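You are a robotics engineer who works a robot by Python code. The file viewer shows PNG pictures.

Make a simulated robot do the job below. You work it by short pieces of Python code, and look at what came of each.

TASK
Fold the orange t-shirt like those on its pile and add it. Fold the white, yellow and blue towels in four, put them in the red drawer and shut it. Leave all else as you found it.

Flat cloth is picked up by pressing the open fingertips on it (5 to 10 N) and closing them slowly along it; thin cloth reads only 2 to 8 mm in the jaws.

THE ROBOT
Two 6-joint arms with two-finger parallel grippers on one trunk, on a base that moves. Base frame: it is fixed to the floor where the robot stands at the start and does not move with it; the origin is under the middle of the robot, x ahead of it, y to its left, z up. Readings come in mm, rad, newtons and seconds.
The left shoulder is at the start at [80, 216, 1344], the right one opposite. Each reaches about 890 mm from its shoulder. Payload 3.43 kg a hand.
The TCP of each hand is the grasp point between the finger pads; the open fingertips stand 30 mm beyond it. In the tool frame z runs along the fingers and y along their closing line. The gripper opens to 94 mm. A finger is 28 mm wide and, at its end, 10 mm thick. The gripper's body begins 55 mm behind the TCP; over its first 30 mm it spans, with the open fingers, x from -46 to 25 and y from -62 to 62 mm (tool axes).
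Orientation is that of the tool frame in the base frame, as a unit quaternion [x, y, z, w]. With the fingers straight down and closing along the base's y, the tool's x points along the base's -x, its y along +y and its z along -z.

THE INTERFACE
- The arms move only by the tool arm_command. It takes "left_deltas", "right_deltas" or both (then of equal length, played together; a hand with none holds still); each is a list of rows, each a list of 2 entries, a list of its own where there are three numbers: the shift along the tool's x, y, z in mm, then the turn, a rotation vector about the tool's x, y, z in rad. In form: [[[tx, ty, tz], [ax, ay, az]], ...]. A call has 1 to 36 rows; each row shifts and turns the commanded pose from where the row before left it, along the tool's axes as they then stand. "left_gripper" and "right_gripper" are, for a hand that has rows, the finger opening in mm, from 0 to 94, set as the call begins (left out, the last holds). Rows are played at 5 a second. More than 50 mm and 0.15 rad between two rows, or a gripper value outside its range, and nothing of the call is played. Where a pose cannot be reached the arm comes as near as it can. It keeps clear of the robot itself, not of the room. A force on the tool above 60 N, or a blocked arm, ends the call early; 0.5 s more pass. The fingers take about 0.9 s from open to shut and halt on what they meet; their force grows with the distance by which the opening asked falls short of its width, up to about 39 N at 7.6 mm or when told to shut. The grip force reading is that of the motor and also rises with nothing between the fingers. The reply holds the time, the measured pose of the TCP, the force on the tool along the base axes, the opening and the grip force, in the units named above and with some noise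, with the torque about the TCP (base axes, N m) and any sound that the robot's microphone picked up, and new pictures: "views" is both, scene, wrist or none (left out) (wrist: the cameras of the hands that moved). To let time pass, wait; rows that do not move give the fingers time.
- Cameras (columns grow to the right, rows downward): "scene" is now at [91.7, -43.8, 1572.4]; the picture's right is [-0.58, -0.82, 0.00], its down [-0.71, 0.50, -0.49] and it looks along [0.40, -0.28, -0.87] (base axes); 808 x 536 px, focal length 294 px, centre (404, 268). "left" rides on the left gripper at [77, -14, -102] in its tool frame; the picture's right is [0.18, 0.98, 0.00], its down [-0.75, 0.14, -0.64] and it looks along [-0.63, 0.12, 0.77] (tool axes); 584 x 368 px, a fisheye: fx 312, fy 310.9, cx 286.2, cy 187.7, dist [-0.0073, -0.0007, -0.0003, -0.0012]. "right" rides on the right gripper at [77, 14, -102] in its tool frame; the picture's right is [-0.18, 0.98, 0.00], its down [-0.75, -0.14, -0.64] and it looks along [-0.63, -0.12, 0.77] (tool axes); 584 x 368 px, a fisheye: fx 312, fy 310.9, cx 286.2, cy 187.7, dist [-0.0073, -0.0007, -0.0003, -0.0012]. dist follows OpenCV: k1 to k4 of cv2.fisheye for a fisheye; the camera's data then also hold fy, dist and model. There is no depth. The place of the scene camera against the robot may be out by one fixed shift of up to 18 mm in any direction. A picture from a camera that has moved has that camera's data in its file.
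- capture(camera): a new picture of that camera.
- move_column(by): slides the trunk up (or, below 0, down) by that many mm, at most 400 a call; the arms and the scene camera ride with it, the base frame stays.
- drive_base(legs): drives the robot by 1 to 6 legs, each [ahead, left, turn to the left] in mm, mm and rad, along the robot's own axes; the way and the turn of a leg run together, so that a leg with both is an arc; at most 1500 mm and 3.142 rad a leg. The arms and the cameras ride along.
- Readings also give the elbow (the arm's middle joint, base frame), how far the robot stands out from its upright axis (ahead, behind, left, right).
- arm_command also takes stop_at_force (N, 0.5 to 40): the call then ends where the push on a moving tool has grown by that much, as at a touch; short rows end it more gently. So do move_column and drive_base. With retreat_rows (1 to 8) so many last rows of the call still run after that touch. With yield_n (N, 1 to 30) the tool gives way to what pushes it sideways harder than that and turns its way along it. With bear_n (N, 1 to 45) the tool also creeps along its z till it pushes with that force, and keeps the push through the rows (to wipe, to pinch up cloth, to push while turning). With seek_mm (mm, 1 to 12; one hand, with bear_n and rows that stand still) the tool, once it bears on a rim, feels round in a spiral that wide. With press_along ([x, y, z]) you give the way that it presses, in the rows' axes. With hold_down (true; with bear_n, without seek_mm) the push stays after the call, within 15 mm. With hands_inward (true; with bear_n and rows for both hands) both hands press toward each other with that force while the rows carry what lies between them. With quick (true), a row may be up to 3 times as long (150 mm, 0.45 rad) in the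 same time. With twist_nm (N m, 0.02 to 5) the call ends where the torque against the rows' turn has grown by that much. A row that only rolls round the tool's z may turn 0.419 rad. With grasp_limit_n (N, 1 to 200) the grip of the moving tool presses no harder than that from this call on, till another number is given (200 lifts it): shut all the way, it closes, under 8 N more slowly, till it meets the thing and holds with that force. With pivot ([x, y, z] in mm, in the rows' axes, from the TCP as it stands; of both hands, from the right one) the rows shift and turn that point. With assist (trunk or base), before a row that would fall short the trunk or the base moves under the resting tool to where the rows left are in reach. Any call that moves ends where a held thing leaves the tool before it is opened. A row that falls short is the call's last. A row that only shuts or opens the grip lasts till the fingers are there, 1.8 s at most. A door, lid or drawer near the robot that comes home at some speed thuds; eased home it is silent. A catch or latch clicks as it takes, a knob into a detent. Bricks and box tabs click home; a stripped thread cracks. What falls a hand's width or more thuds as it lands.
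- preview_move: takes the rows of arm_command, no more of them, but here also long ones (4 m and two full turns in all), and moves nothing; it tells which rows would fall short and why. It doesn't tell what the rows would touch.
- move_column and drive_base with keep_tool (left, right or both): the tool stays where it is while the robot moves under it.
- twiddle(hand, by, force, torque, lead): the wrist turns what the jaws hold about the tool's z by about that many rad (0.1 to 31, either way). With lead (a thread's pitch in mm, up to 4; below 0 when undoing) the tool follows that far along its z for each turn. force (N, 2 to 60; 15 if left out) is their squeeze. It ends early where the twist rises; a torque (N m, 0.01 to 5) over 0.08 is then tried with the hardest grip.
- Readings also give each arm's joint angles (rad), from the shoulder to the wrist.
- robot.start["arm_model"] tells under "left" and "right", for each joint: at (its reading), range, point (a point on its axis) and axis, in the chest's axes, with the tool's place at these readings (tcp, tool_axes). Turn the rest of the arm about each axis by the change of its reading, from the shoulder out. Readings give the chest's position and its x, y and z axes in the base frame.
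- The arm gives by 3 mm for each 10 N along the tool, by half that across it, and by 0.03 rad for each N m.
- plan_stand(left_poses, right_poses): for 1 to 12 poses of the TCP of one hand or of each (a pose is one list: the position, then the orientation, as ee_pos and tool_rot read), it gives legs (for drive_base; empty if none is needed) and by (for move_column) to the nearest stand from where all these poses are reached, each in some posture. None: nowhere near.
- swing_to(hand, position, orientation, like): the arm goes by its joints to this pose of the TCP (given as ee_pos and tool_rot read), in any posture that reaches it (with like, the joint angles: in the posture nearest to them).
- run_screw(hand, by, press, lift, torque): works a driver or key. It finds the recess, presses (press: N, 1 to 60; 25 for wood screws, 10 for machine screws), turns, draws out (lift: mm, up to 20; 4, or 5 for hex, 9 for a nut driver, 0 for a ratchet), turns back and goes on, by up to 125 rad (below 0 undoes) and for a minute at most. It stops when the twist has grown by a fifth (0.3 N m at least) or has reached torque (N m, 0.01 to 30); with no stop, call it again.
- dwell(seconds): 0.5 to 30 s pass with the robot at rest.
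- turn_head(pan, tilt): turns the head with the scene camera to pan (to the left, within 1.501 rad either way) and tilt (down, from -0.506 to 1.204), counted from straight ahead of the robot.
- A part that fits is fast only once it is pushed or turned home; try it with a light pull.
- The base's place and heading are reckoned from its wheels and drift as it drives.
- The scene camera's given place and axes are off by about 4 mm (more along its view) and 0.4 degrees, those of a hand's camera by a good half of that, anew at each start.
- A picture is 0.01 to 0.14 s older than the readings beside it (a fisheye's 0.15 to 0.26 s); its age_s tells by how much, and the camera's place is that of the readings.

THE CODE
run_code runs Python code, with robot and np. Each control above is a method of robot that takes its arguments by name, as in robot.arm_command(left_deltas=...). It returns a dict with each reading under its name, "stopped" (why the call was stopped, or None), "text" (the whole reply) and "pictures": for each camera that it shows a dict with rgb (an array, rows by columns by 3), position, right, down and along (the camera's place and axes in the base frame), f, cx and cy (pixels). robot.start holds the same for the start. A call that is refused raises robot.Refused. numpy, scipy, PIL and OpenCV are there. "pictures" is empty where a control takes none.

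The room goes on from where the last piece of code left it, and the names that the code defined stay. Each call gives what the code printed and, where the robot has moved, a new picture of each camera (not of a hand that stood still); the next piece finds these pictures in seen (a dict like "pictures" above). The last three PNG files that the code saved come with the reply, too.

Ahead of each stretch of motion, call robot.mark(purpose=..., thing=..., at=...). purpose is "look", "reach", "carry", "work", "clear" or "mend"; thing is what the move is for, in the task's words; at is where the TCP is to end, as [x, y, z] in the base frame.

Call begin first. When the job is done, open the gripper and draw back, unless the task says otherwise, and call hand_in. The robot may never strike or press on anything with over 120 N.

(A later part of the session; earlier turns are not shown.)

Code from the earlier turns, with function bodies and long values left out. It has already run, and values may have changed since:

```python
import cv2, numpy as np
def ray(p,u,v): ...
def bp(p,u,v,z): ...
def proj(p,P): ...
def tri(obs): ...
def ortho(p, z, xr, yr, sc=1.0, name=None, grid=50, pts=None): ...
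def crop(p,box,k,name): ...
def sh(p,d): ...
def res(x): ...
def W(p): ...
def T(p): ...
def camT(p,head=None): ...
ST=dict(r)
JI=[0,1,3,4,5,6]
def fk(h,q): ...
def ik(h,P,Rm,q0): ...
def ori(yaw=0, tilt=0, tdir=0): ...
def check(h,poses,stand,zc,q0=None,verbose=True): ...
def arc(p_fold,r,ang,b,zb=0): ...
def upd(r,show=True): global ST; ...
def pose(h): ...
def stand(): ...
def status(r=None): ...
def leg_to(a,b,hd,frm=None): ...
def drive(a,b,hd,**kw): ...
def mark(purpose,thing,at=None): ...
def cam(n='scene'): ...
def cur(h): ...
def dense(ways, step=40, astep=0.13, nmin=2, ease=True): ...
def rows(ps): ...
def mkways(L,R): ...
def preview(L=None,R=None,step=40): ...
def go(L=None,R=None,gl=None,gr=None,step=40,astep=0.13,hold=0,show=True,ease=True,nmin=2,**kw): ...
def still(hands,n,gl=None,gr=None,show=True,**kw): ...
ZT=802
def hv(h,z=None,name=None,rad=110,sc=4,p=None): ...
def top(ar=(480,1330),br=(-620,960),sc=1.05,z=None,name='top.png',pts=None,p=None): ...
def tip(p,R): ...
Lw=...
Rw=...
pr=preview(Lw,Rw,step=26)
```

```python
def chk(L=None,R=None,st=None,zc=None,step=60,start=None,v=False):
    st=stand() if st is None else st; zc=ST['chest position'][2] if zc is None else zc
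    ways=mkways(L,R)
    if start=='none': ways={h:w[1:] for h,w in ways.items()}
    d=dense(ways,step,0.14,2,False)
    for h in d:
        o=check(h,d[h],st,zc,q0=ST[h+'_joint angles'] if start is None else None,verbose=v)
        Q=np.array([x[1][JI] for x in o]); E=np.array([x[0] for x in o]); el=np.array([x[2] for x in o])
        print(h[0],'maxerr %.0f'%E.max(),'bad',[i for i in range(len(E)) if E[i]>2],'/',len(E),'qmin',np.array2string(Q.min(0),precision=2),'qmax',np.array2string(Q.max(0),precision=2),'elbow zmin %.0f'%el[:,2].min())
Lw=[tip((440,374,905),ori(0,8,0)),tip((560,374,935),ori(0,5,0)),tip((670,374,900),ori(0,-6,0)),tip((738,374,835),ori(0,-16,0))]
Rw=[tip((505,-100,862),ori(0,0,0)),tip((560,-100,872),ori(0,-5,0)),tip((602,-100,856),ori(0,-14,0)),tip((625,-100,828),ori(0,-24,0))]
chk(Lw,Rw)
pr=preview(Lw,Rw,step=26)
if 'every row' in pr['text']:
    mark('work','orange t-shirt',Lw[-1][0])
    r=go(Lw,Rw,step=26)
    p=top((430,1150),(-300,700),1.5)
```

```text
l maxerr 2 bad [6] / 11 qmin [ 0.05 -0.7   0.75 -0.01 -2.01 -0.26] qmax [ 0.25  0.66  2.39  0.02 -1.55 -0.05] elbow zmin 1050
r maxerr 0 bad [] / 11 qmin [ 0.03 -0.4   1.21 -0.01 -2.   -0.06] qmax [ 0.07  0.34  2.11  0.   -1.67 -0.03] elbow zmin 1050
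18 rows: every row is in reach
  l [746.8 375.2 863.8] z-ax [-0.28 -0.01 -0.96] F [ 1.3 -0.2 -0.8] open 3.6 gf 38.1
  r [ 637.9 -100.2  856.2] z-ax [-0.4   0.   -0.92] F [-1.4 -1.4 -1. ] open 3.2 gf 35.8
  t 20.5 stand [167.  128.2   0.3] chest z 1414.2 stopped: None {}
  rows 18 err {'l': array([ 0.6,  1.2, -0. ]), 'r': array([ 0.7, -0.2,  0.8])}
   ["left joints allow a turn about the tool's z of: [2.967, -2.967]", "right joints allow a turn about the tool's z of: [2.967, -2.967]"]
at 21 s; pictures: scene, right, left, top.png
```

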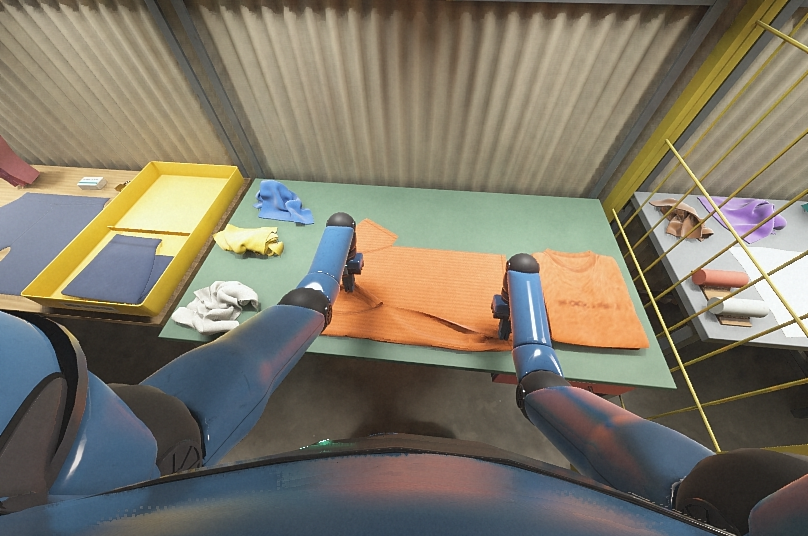

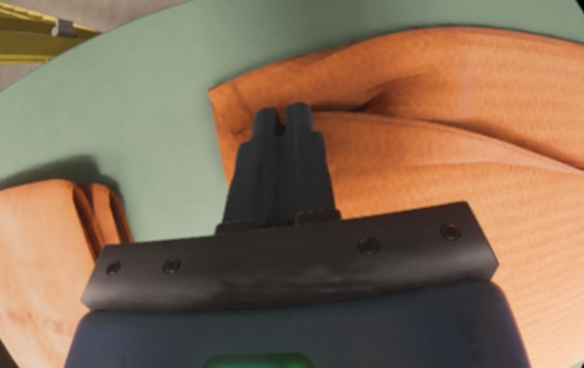

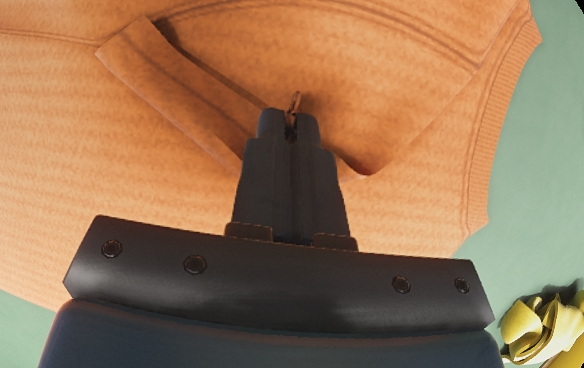

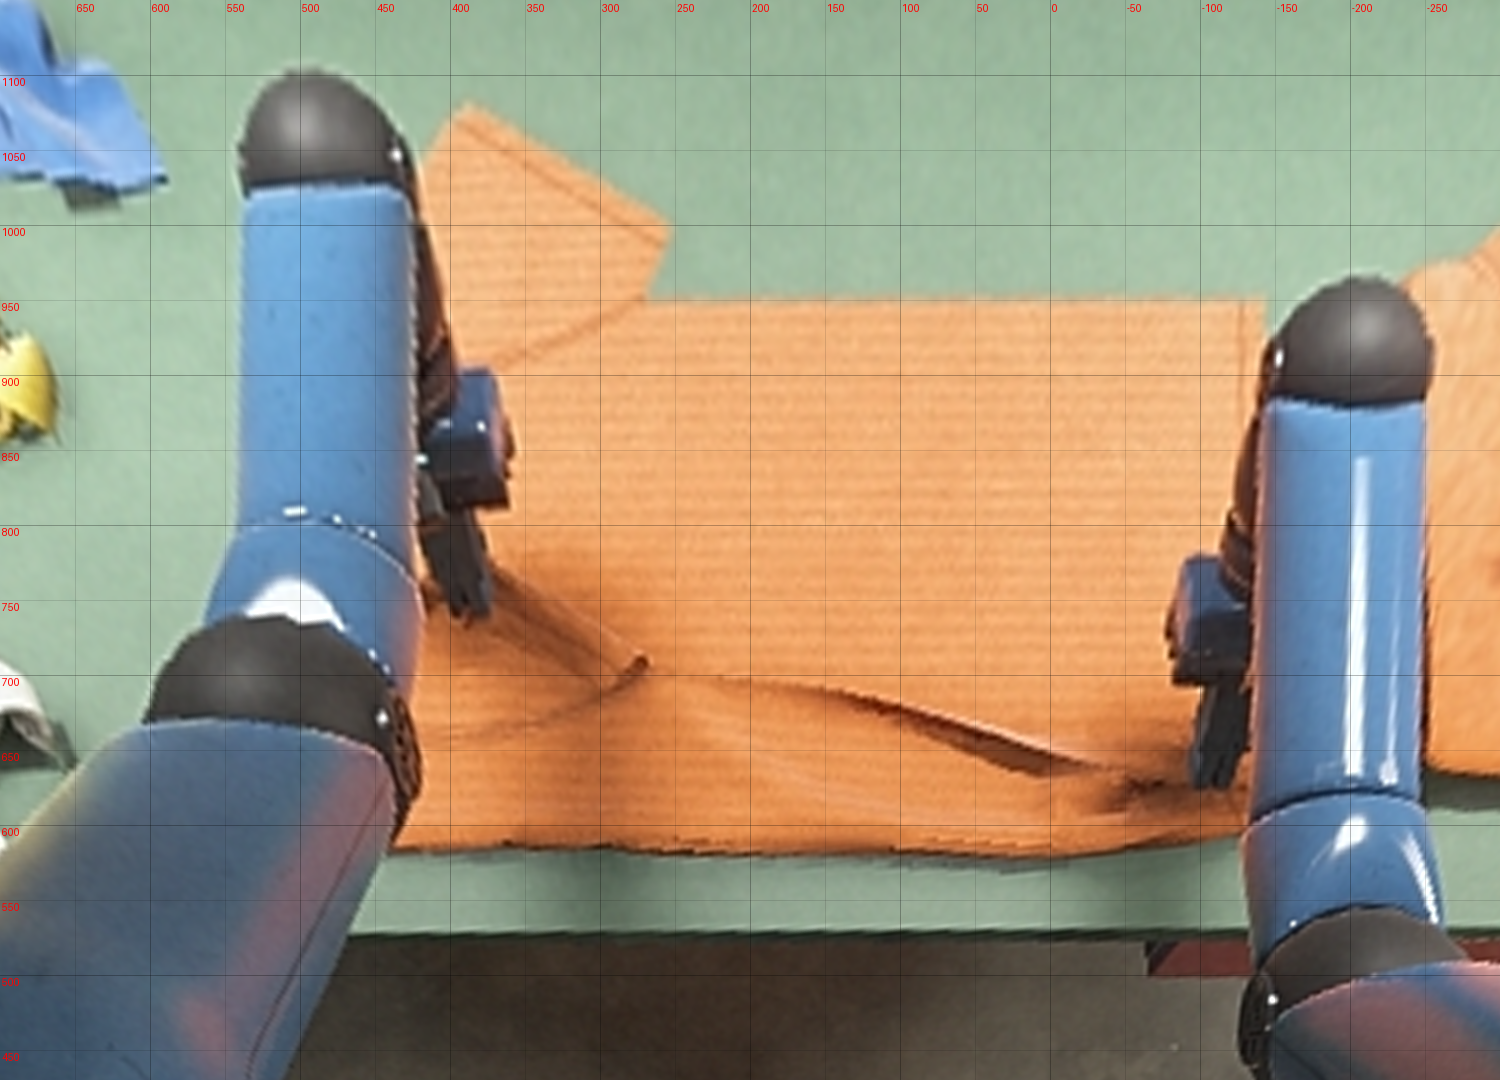

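```python
Lw=[tip((718,376,820),ori(0,-20,0))]
Rw=[tip((604,-104,822),ori(0,-30,0))]
chk(Lw,Rw)
r=go(Lw,Rw,step=12)
p=top((430,1150),(-300,700),1.5)
hv('left',ZT+8,rad=200,sc=2.2);hv('right',ZT+8,rad=160,sc=2.5)
```

```text
l maxerr 0 bad [] / 3 qmin [ 0.05  0.66  0.66 -0.02 -1.68 -0.06] qmax [ 0.05  0.67  0.74 -0.01 -1.67 -0.05] elbow zmin 1151
r maxerr 2 bad [2] / 3 qmin [ 0.03  0.34  1.13 -0.02 -2.01 -0.04] qmax [ 0.04  0.36  1.22 -0.01 -1.97 -0.03] elbow zmin 1085
  l [728.  376.6 848.5] z-ax [-0.34  0.   -0.94] F [ 1.9 -1.  -1.3] open 3.6 gf 39.2
  r [ 620.4 -103.8  846.4] z-ax [-0.5  -0.   -0.87] F [0.  0.4 0.6] open 3.2 gf 35.7
  t 21.8 stand [167.1 128.2   0.3] chest z 1414.2 stopped: None {}
  rows 4 err {'l': array([-0.2,  0.6,  0.3]), 'r': array([ 1.4,  0.2, -1.6])}
   ["left joints allow a turn about the tool's z of: [2.967, -2.967]", "right joints allow a turn about the tool's z of: [0.0, 0.0]"]
at 22 s; pictures: scene, right, left, top.png, left.png, right.png
```

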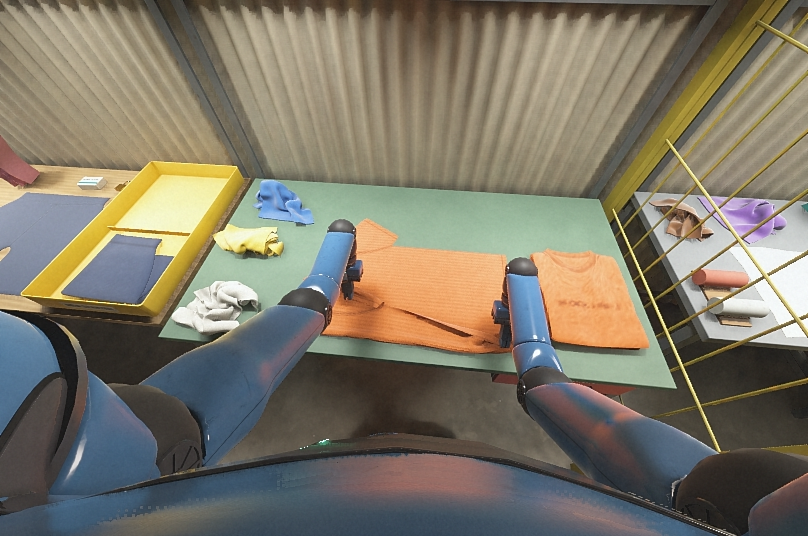

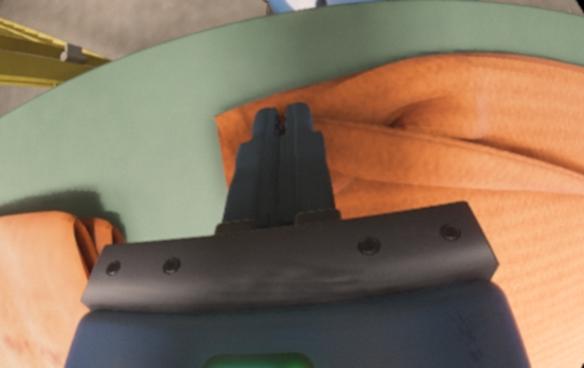

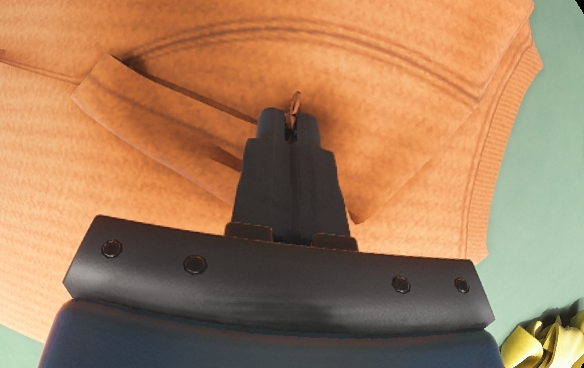

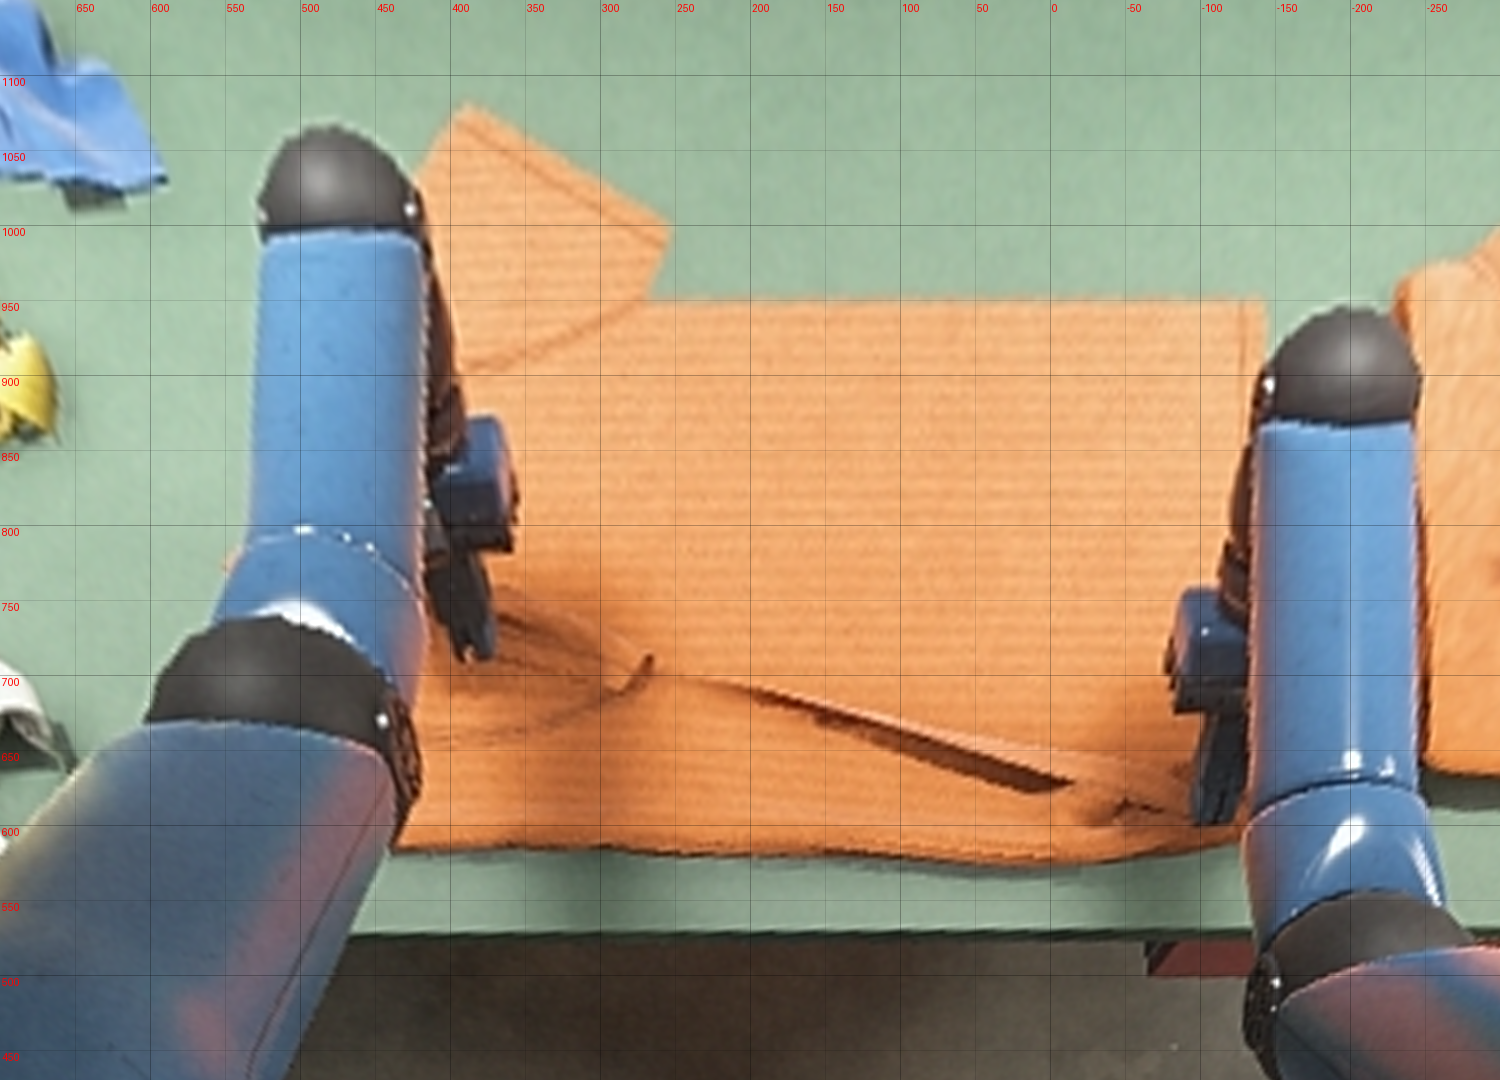

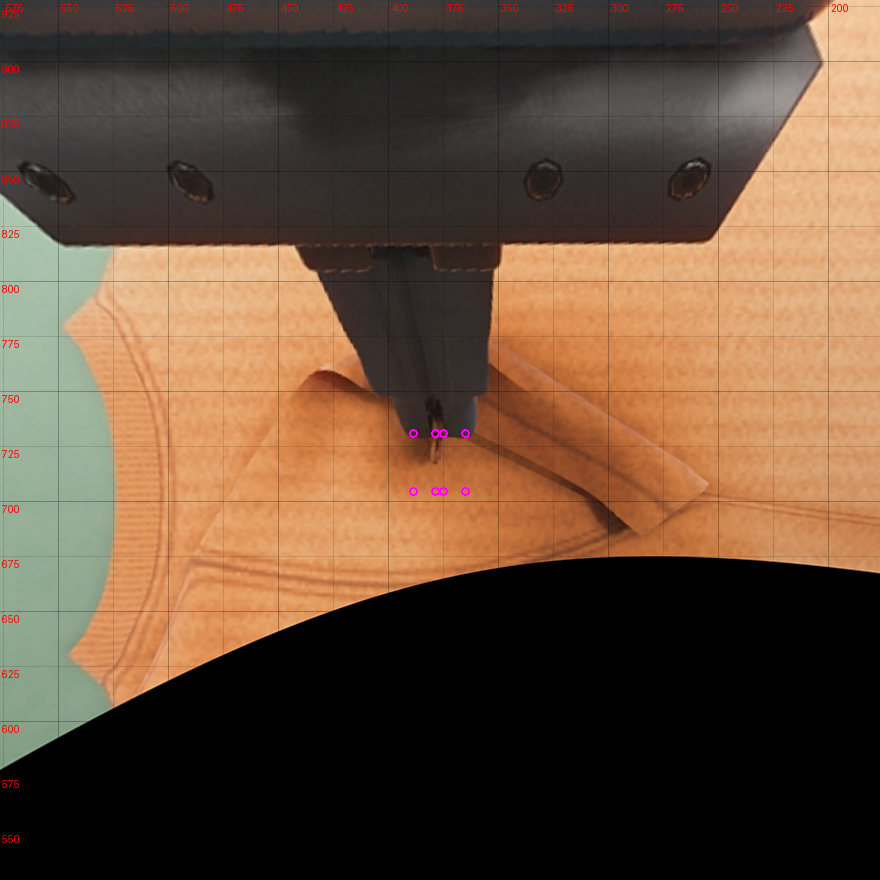

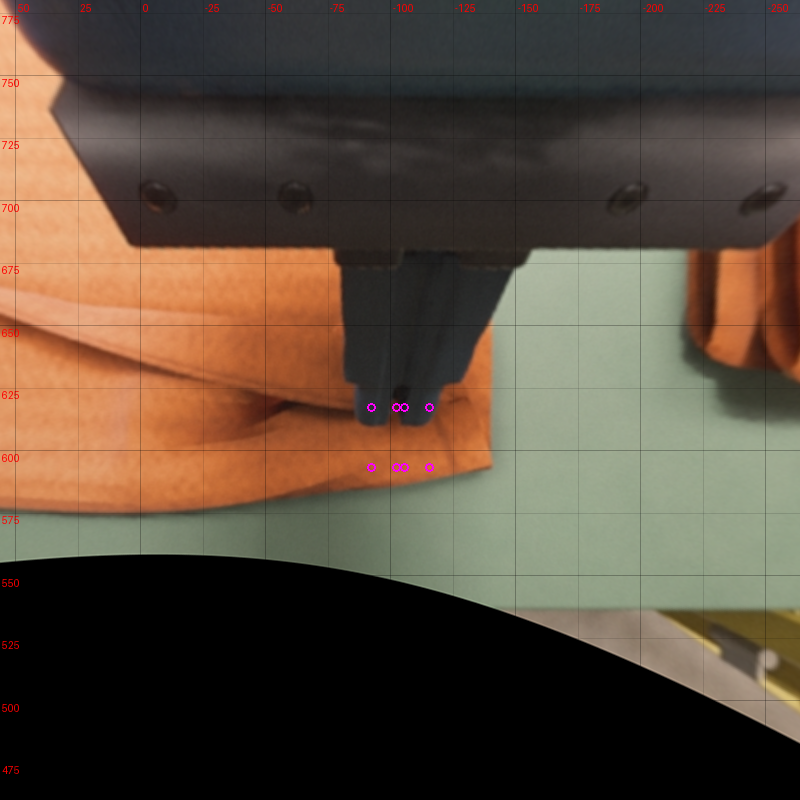

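```python
r=go([tip((738,376,822),ori(0,-20,0))],[tip((626,-104,822),ori(0,-30,0))],step=14,show=False)
mark('clear','orange t-shirt',(800,376,880))
r=still(['left','right'],1,gl=12,gr=12,show=False)
Lw=[tip((775,376,822),ori(0,-14,0)),tip((805,376,828),ori(0,0,0)),tip((815,376,865),ori(0,4,0))]
Rw=[tip((670,-104,821),ori(0,-24,0)),tip((715,-104,826),ori(0,-10,0)),tip((740,-104,865),ori(0,0,0))]
chk(Lw,Rw)
r=go(Lw,Rw,step=22)
p=top((430,1150),(-300,700),1.5)
```

```text
l maxerr 4 bad [1] / 5 qmin [ 0.05  0.6   0.22 -0.02 -1.5  -0.06] qmax [ 0.05  0.91  0.96  0.   -1.34 -0.05] elbow zmin 1137
r maxerr 0 bad [] / 5 qmin [ 0.04  0.39  0.93 -0.02 -1.98 -0.04] qmax [ 0.04  0.51  1.31  0.   -1.7  -0.03] elbow zmin 1094
  l [754.  375.6 850.5] z-ax [-0.33  0.   -0.94] F [ 2.8  1.2 -1. ] open 11.6 gf 0.1
  r [ 651.6 -104.4  849. ] z-ax [-0.48  0.   -0.88] F [-1.3  1.1 -1.6] open 12.4 gf 0.1
  t 29.1 stand [167.  128.2   0.3] chest z 1414.1 stopped: None {}
  rows 7 err {'l': array([-59. ,  -0.4, -44.4]), 'r': array([-88.4,  -0.4, -46. ])}
   ['left hand out of reach, approached as far as the arm can: row 1 (row 1: the arm is stretched; short by 5.0 mm and 0.017 rad)', "left joints allow a turn about the tool's z of: [2.967, -2.967]", "right joints allow a turn about the tool's z of: [2.967, -2.967]"]
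at 29 s; pictures: scene, right, left, top.png
```

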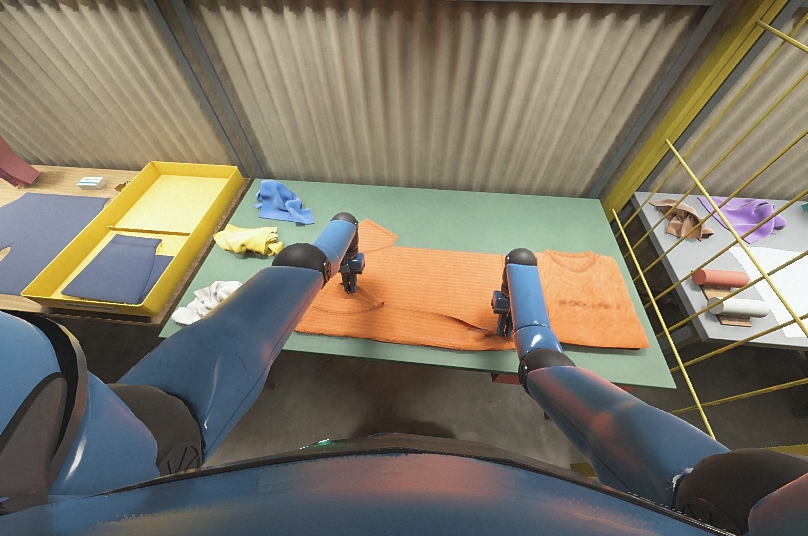

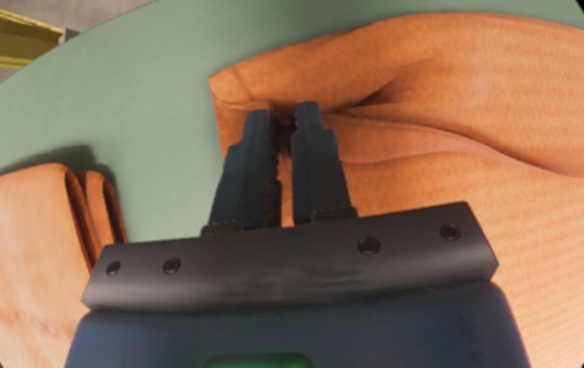

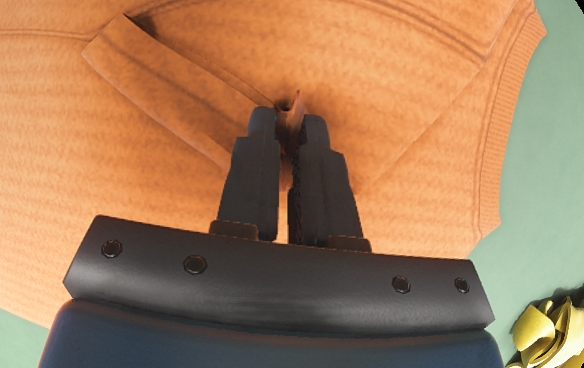

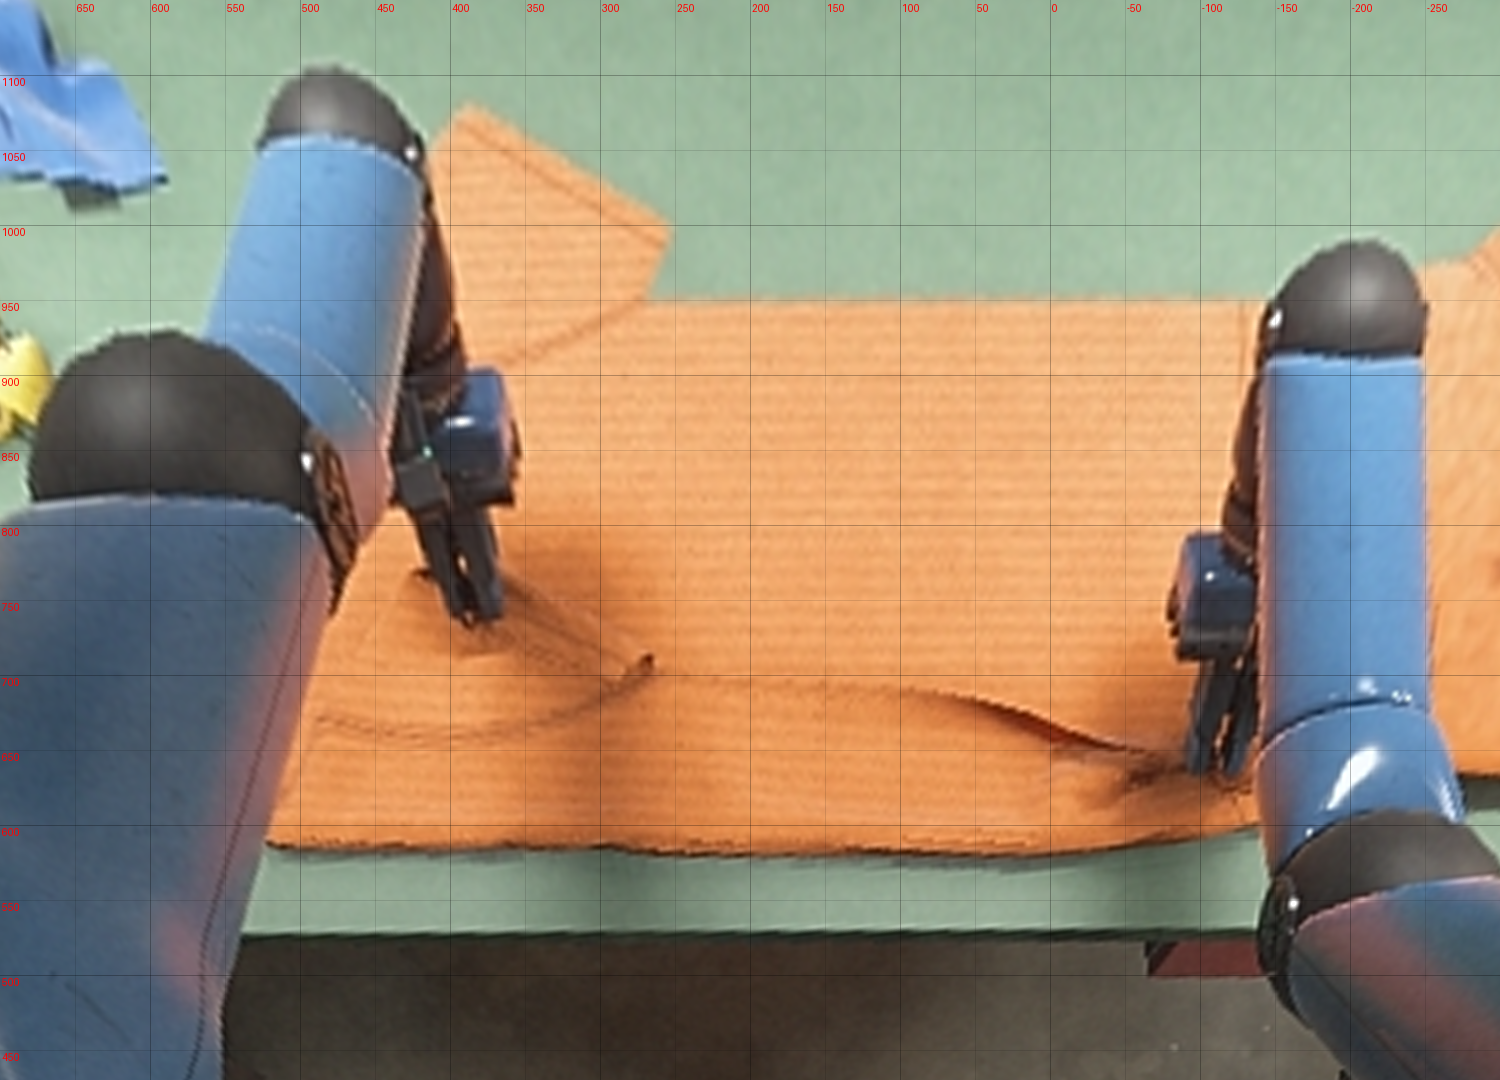

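```python
def chk(L=None,R=None,st=None,zc=None,step=40,start=None,v=False,quiet=False):
    st=stand() if st is None else st; zc=ST['chest position'][2] if zc is None else zc
    ways=mkways(L,R)
    if start=='none': ways={h:w[1:] for h,w in ways.items()}
    d=dense(ways,step,0.14,2,False); ok=True
    for h in d:
        o=check(h,d[h],st,zc,q0=ST[h+'_joint angles'] if start is None else None,verbose=v)
        Q=np.array([x[1][JI] for x in o]); E=np.array([x[0] for x in o]); el=np.array([x[2] for x in o])
        if E.max()>2: ok=False
        if not quiet: print(h[0],'maxerr %.0f'%E.max(),'bad',[i for i in range(len(E)) if E[i]>2],'/',len(E),'qmin',np.array2string(Q.min(0),precision=2),'qmax',np.array2string(Q.max(0),precision=2),'elbow zmin %.0f'%el[:,2].min())
    return ok
def sgo(L=None,R=None,**kw):
    pr=preview(L,R,step=kw.get('step',40))
    if 'every row' not in pr['text']:
        chk(L,R); raise RuntimeError('out of reach')
    return go(L,R,**kw)
Lw=[tip((765,376,821),ori(0,-9,0)),tip((800,376,824),ori(0,2,0)),tip((815,376,865),ori(0,6,0))]
Rw=[tip((675,-104,820),ori(0,-22,0)),tip((718,-104,824),ori(0,-10,0)),tip((740,-104,865),ori(0,0,0))]
r=sgo(Lw,Rw,step=22,gl=18,gr=18)
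p=top((430,1150),(-300,700),1.5)
```

```text
7 rows: every row is in reach
  l [811.6 376.1 895.7] z-ax [ 0.11 -0.   -0.99] F [ 0.8 -0.  -2.3] open 17.6 gf 0.0
  r [ 738.4 -103.3  895.7] z-ax [-0.  0. -1.] F [-1.9 -0.6 -1.2] open 18.4 gf 0.1
  t 31.0 stand [167.  128.2   0.3] chest z 1414.6 stopped: None {}
  rows 7 err {'l': array([-0.3,  0.1,  0.9]), 'r': array([-1.6,  0.7,  0.7])}
   ["left joints allow a turn about the tool's z of: [2.967, -2.967]", "right joints allow a turn about the tool's z of: [2.967, -2.967]"]
at 31 s; pictures: scene, right, left, top.png
```

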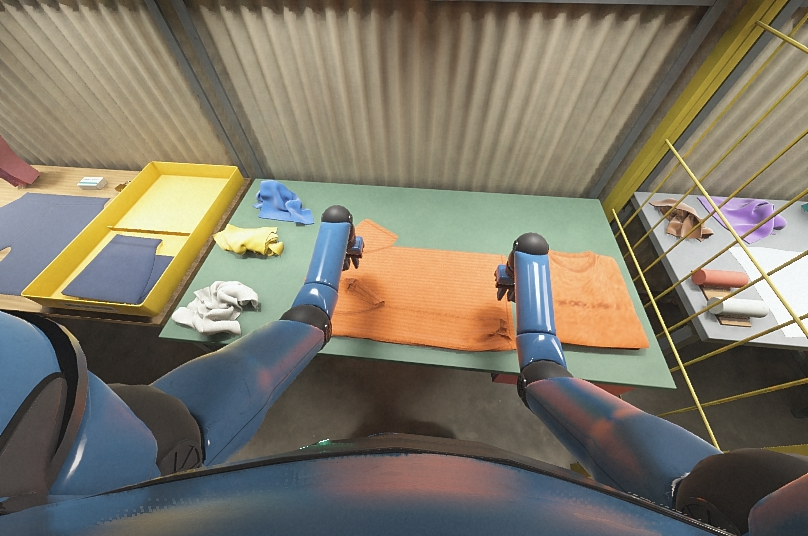

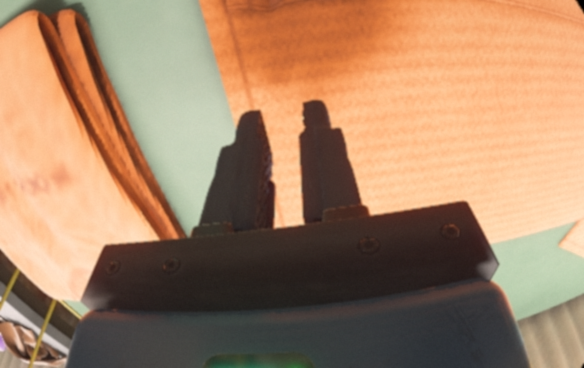

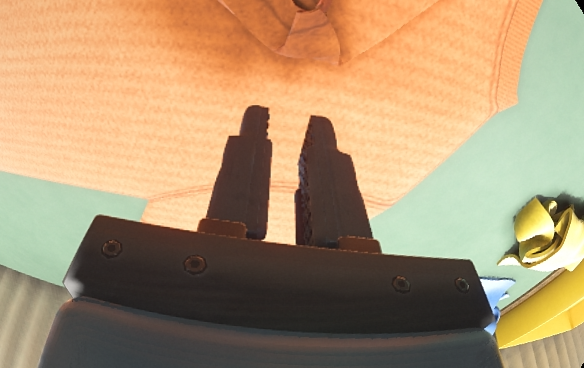

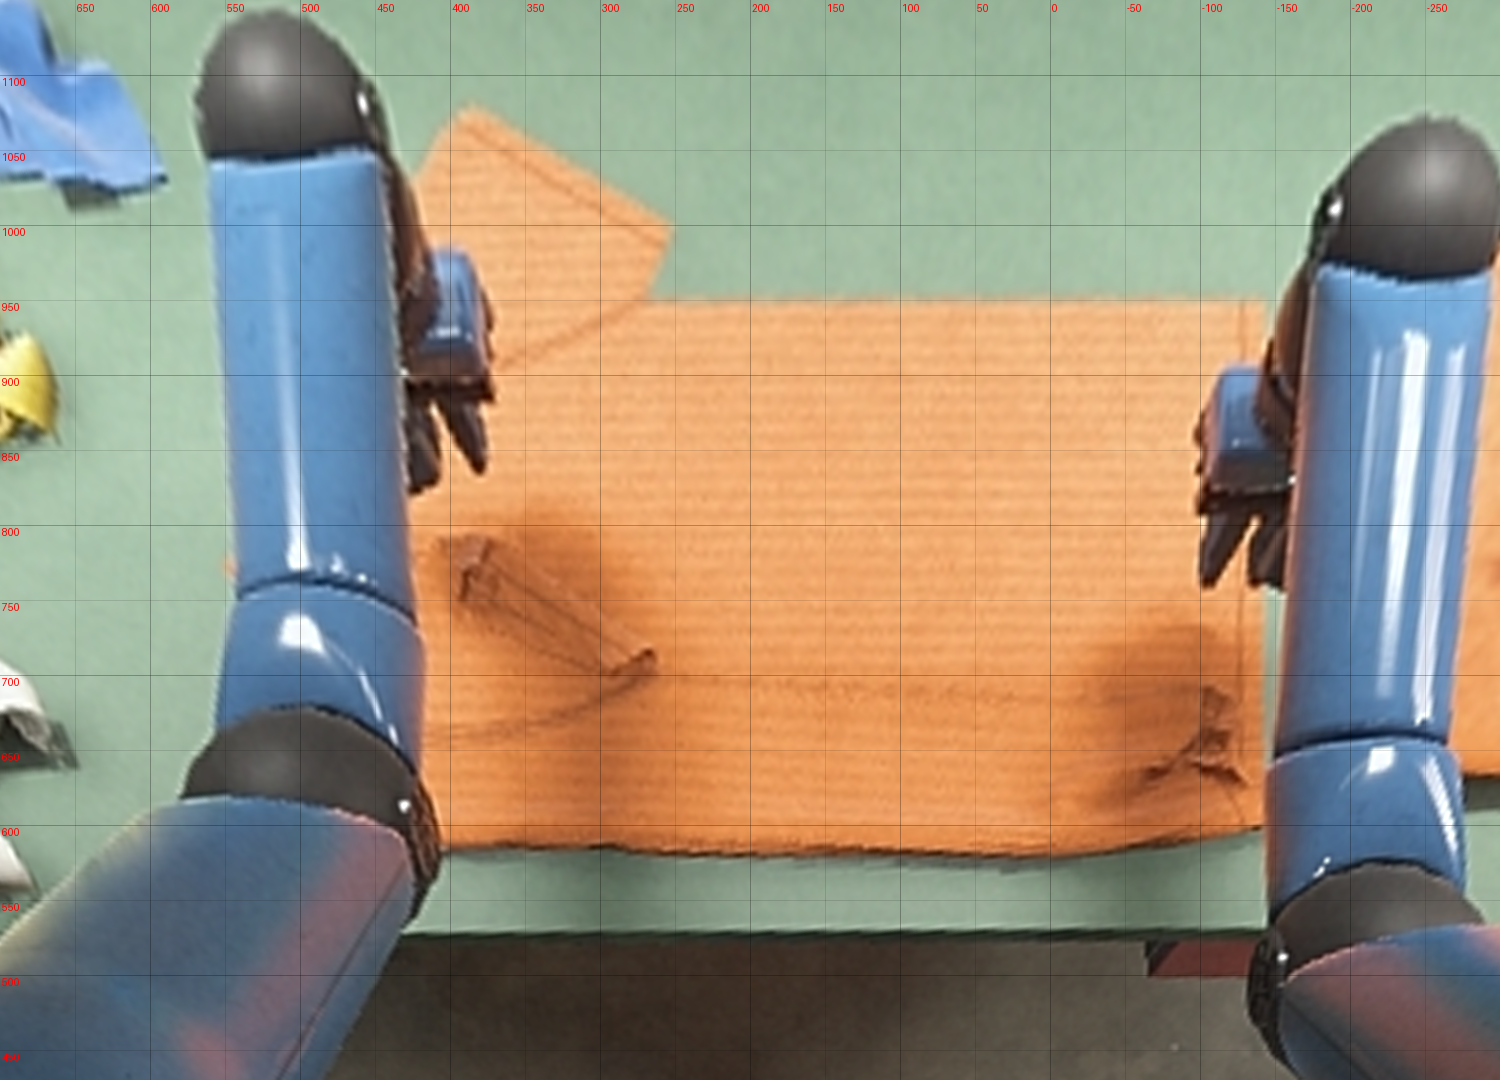

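```python
st=(298,125,0);zc=1275
Lw=[tip((1052,378,805),ori(0,12,0)),tip((1000,378,880),ori(0,18,0)),tip((860,378,945),ori(0,30,0)),tip((760,378,895),ori(0,42,0)),tip((700,378,840),ori(0,50,0))]
Rw=[tip((934,-125,802),ori(45)),tip((915,-125,840),ori(45,10,0)),tip((860,-125,865),ori(45,25,0)),tip((815,-125,850),ori(45,38,0)),tip((790,-125,828),ori(45,46,0))]
ok=chk(Lw,Rw,st=st,zc=zc,start='none')
if ok:
    mark('reach','orange t-shirt',(1046,378,835))
    r=drive(*st)
    r=upd(robot.move_column(by=zc-ST['chest position'][2],keep_tool='both'))
    p=top((480,1150),(-300,700),1.5)
```

```text
l maxerr 0 bad [] / 13 qmin [ 0.06 -0.59  0.61  0.01 -1.9  -0.31] qmax [ 0.26  0.92  2.44  0.24 -0.96 -0.06] elbow zmin 911
r maxerr 0 bad [] / 13 qmin [ 0.06 -0.28  1.18  0.   -1.85 -0.93] qmax [ 0.14  0.62  2.21  0.11 -1.13 -0.85] elbow zmin 911
  l [943.7 370.1 896.3] z-ax [ 0.11 -0.   -0.99] F [ 1.7  0.7 -2. ] open 17.6 gf 0.1
  r [ 868.2 -109.   896.3] z-ax [-0.  0. -1.] F [-1.1 -0.3 -1.4] open 18.4 gf 0.1
  t 33.1 stand [298.8 128.    0.1] chest z 1414.6 stopped: None {}
  l [945.1 370.3 896. ] z-ax [ 0.11 -0.   -0.99] F [ 0.9  1.4 -1.5] open 17.6 gf 0.0
  r [ 869.8 -109.   896.6] z-ax [-0.  0. -1.] F [-0.7 -0.6 -1.5] open 18.4 gf 0.0
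  t 35.1 stand [299.  128.    0.1] chest z 1320.9 stopped: None {}
at 35 s; pictures: scene, right, left, top.png
```

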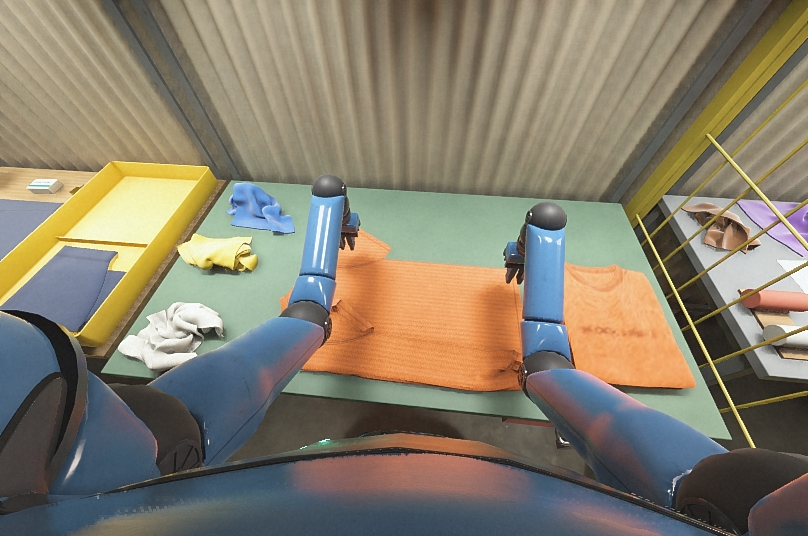

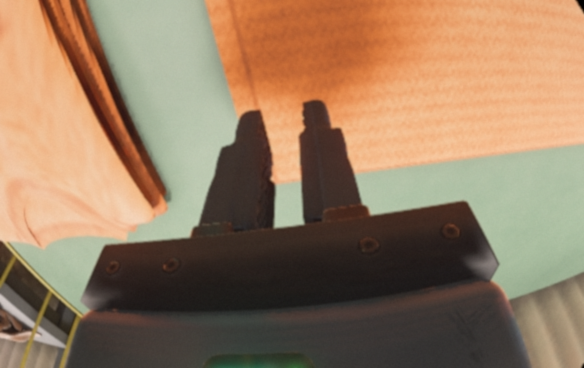

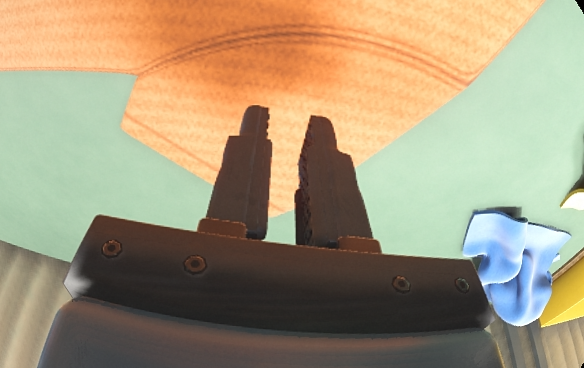

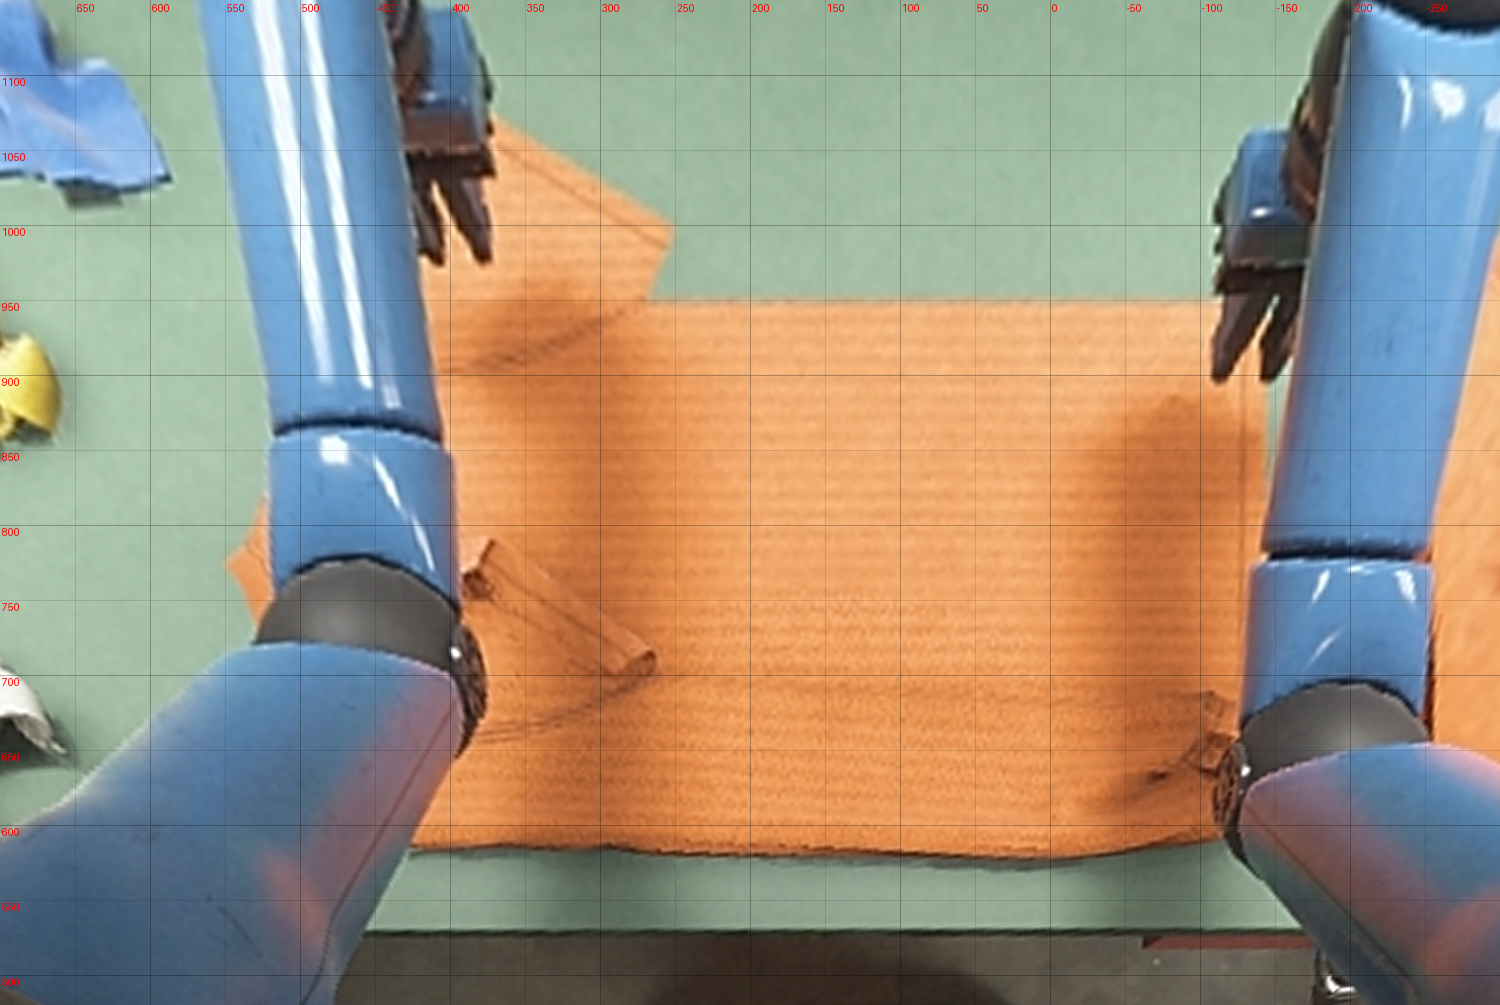

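```python
BL=camT(seen['left']);BR=camT(seen['right'])
print('sleeve tip',bp(BL,281,213,806),'cuff',bp(BL,121,127,806),'pit',bp(BL,136,73,806),'sh',bp(BL,470,86,806))
print('hem edge',bp(BR,285,182,806),bp(BR,400,167,806),bp(BR,235,113,806))
Lw=[tip((1052,378,866),ori(0,12,0))]
Rw=[tip((934,-124,864),ori(45))]
r=sgo(Lw,Rw,gl=40,gr=32,step=40,show=False)
r=upd(robot.move_column(by=-44))
```

```text
sleeve tip [1079.4  387.9  806. ] cuff [1003.8  246.5  806. ] pit [954.7 265.4 806. ] sh [916.7 495.2 806. ]
hem edge [ 946.1 -123.3  806. ] [948.1 -29.9 806. ] [ 879.3 -145.4  806. ]
8 rows: every row is in reach
  l [1045.5  378.1  851.5] z-ax [ 0.2  -0.   -0.98] F [ 0.1 -0.1  0.1] open 39.6 gf 0.1
  r [ 932.9 -123.8  848.8] z-ax [ 0. -0. -1.] F [-1.5 -0.2  1.3] open 32.2 gf 0.2
  t 38.2 stand [299.  128.    0.1] chest z 1276.1 stopped: None {}
at 38 s; pictures: scene, right, left
```

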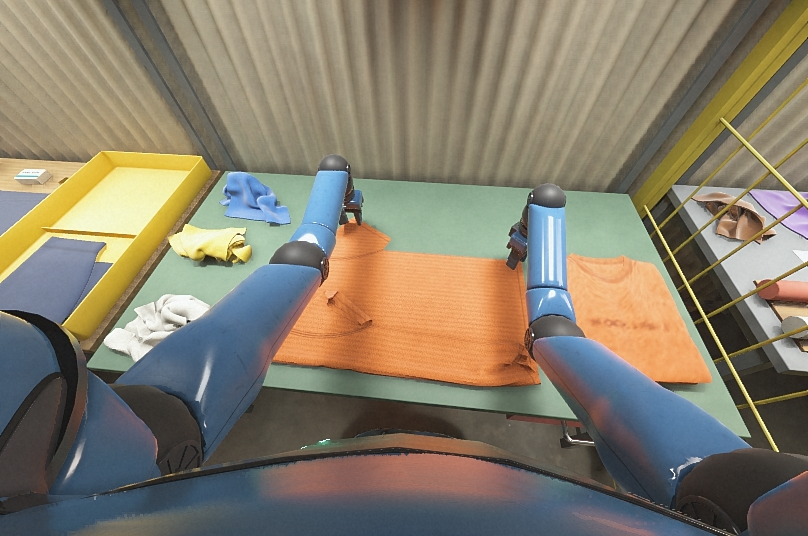

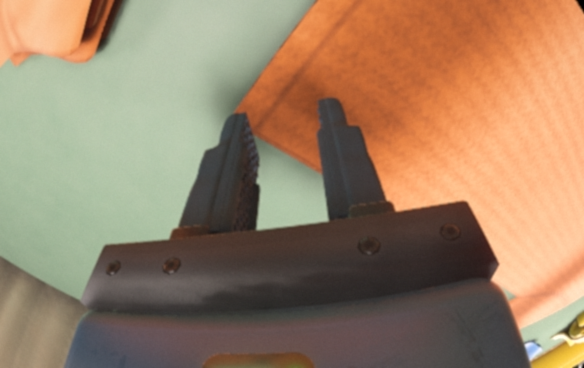

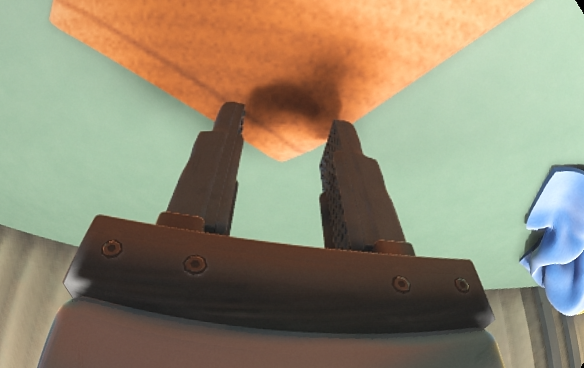

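```python
hv('left');hv('right')
```

```text
at 38 s; pictures: left.png, right.png
```

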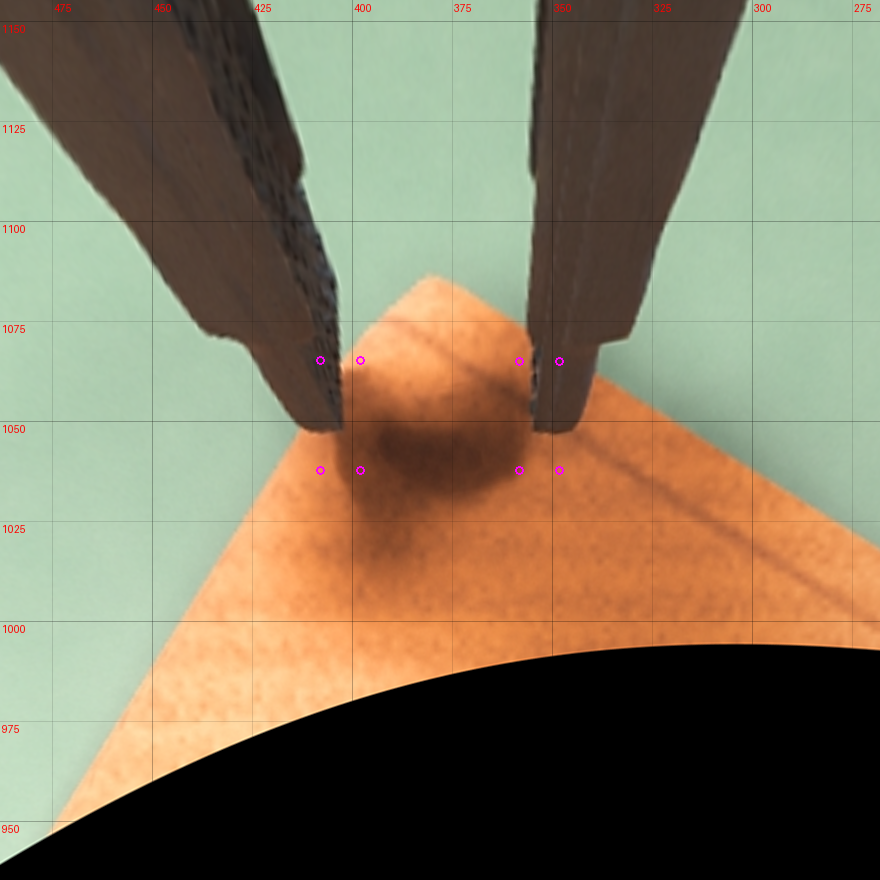

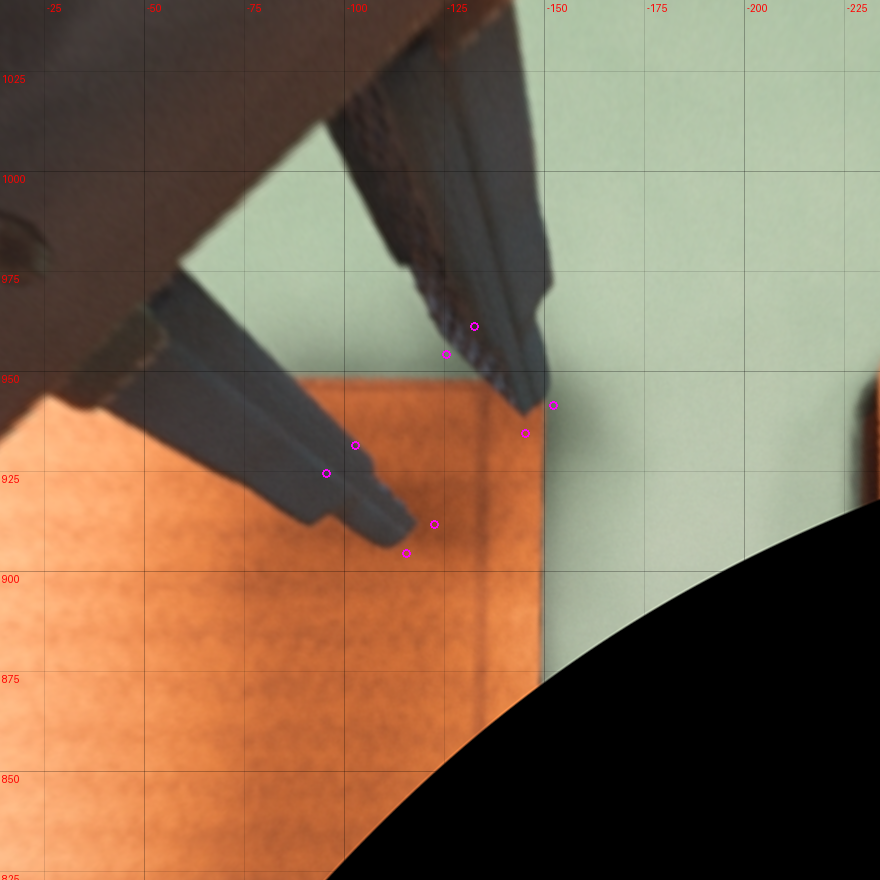

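```python
def pinch(L=None,R=None,f=7,lim=35):
    hs=[h for h,w in(('left',L),('right',R)) if w is not None]
    go(L,R,show=False,step=30)
    still(hs,2,bear_n=f,show=False)
    z={h:round(float(pose(h)[0][2]),1) for h in hs}
    r=still(hs,5,gl=0 if L is not None else None,gr=0 if R is not None else None,bear_n=f,grasp_limit_n=lim)
    print('  pressed at',z); return r
r=pinch([tip((1059,377,810),ori(0,12,0))],[tip((930,-131,807),ori(45))])
```

```text
l [1054.9  376.5  834.4] z-ax [ 0.22  0.01 -0.98] F [ 1.6 -0.   7.6] open 3.6 gf 33.8
  r [ 929.8 -131.3  832.7] z-ax [ 0.01  0.   -1.  ] F [-1.3 -0.   6.9] open 0.0 gf 1.7
  t 45.9 stand [299.  128.    0.1] chest z 1276.1 stopped: None {}
   ["left joints allow a turn about the tool's z of: [2.967, -2.967]", "right joints allow a turn about the tool's z of: [3.84, -2.094]"]
  pressed at {'left': 834.6, 'right': 832.6}
at 46 s; pictures: scene, right, left
```

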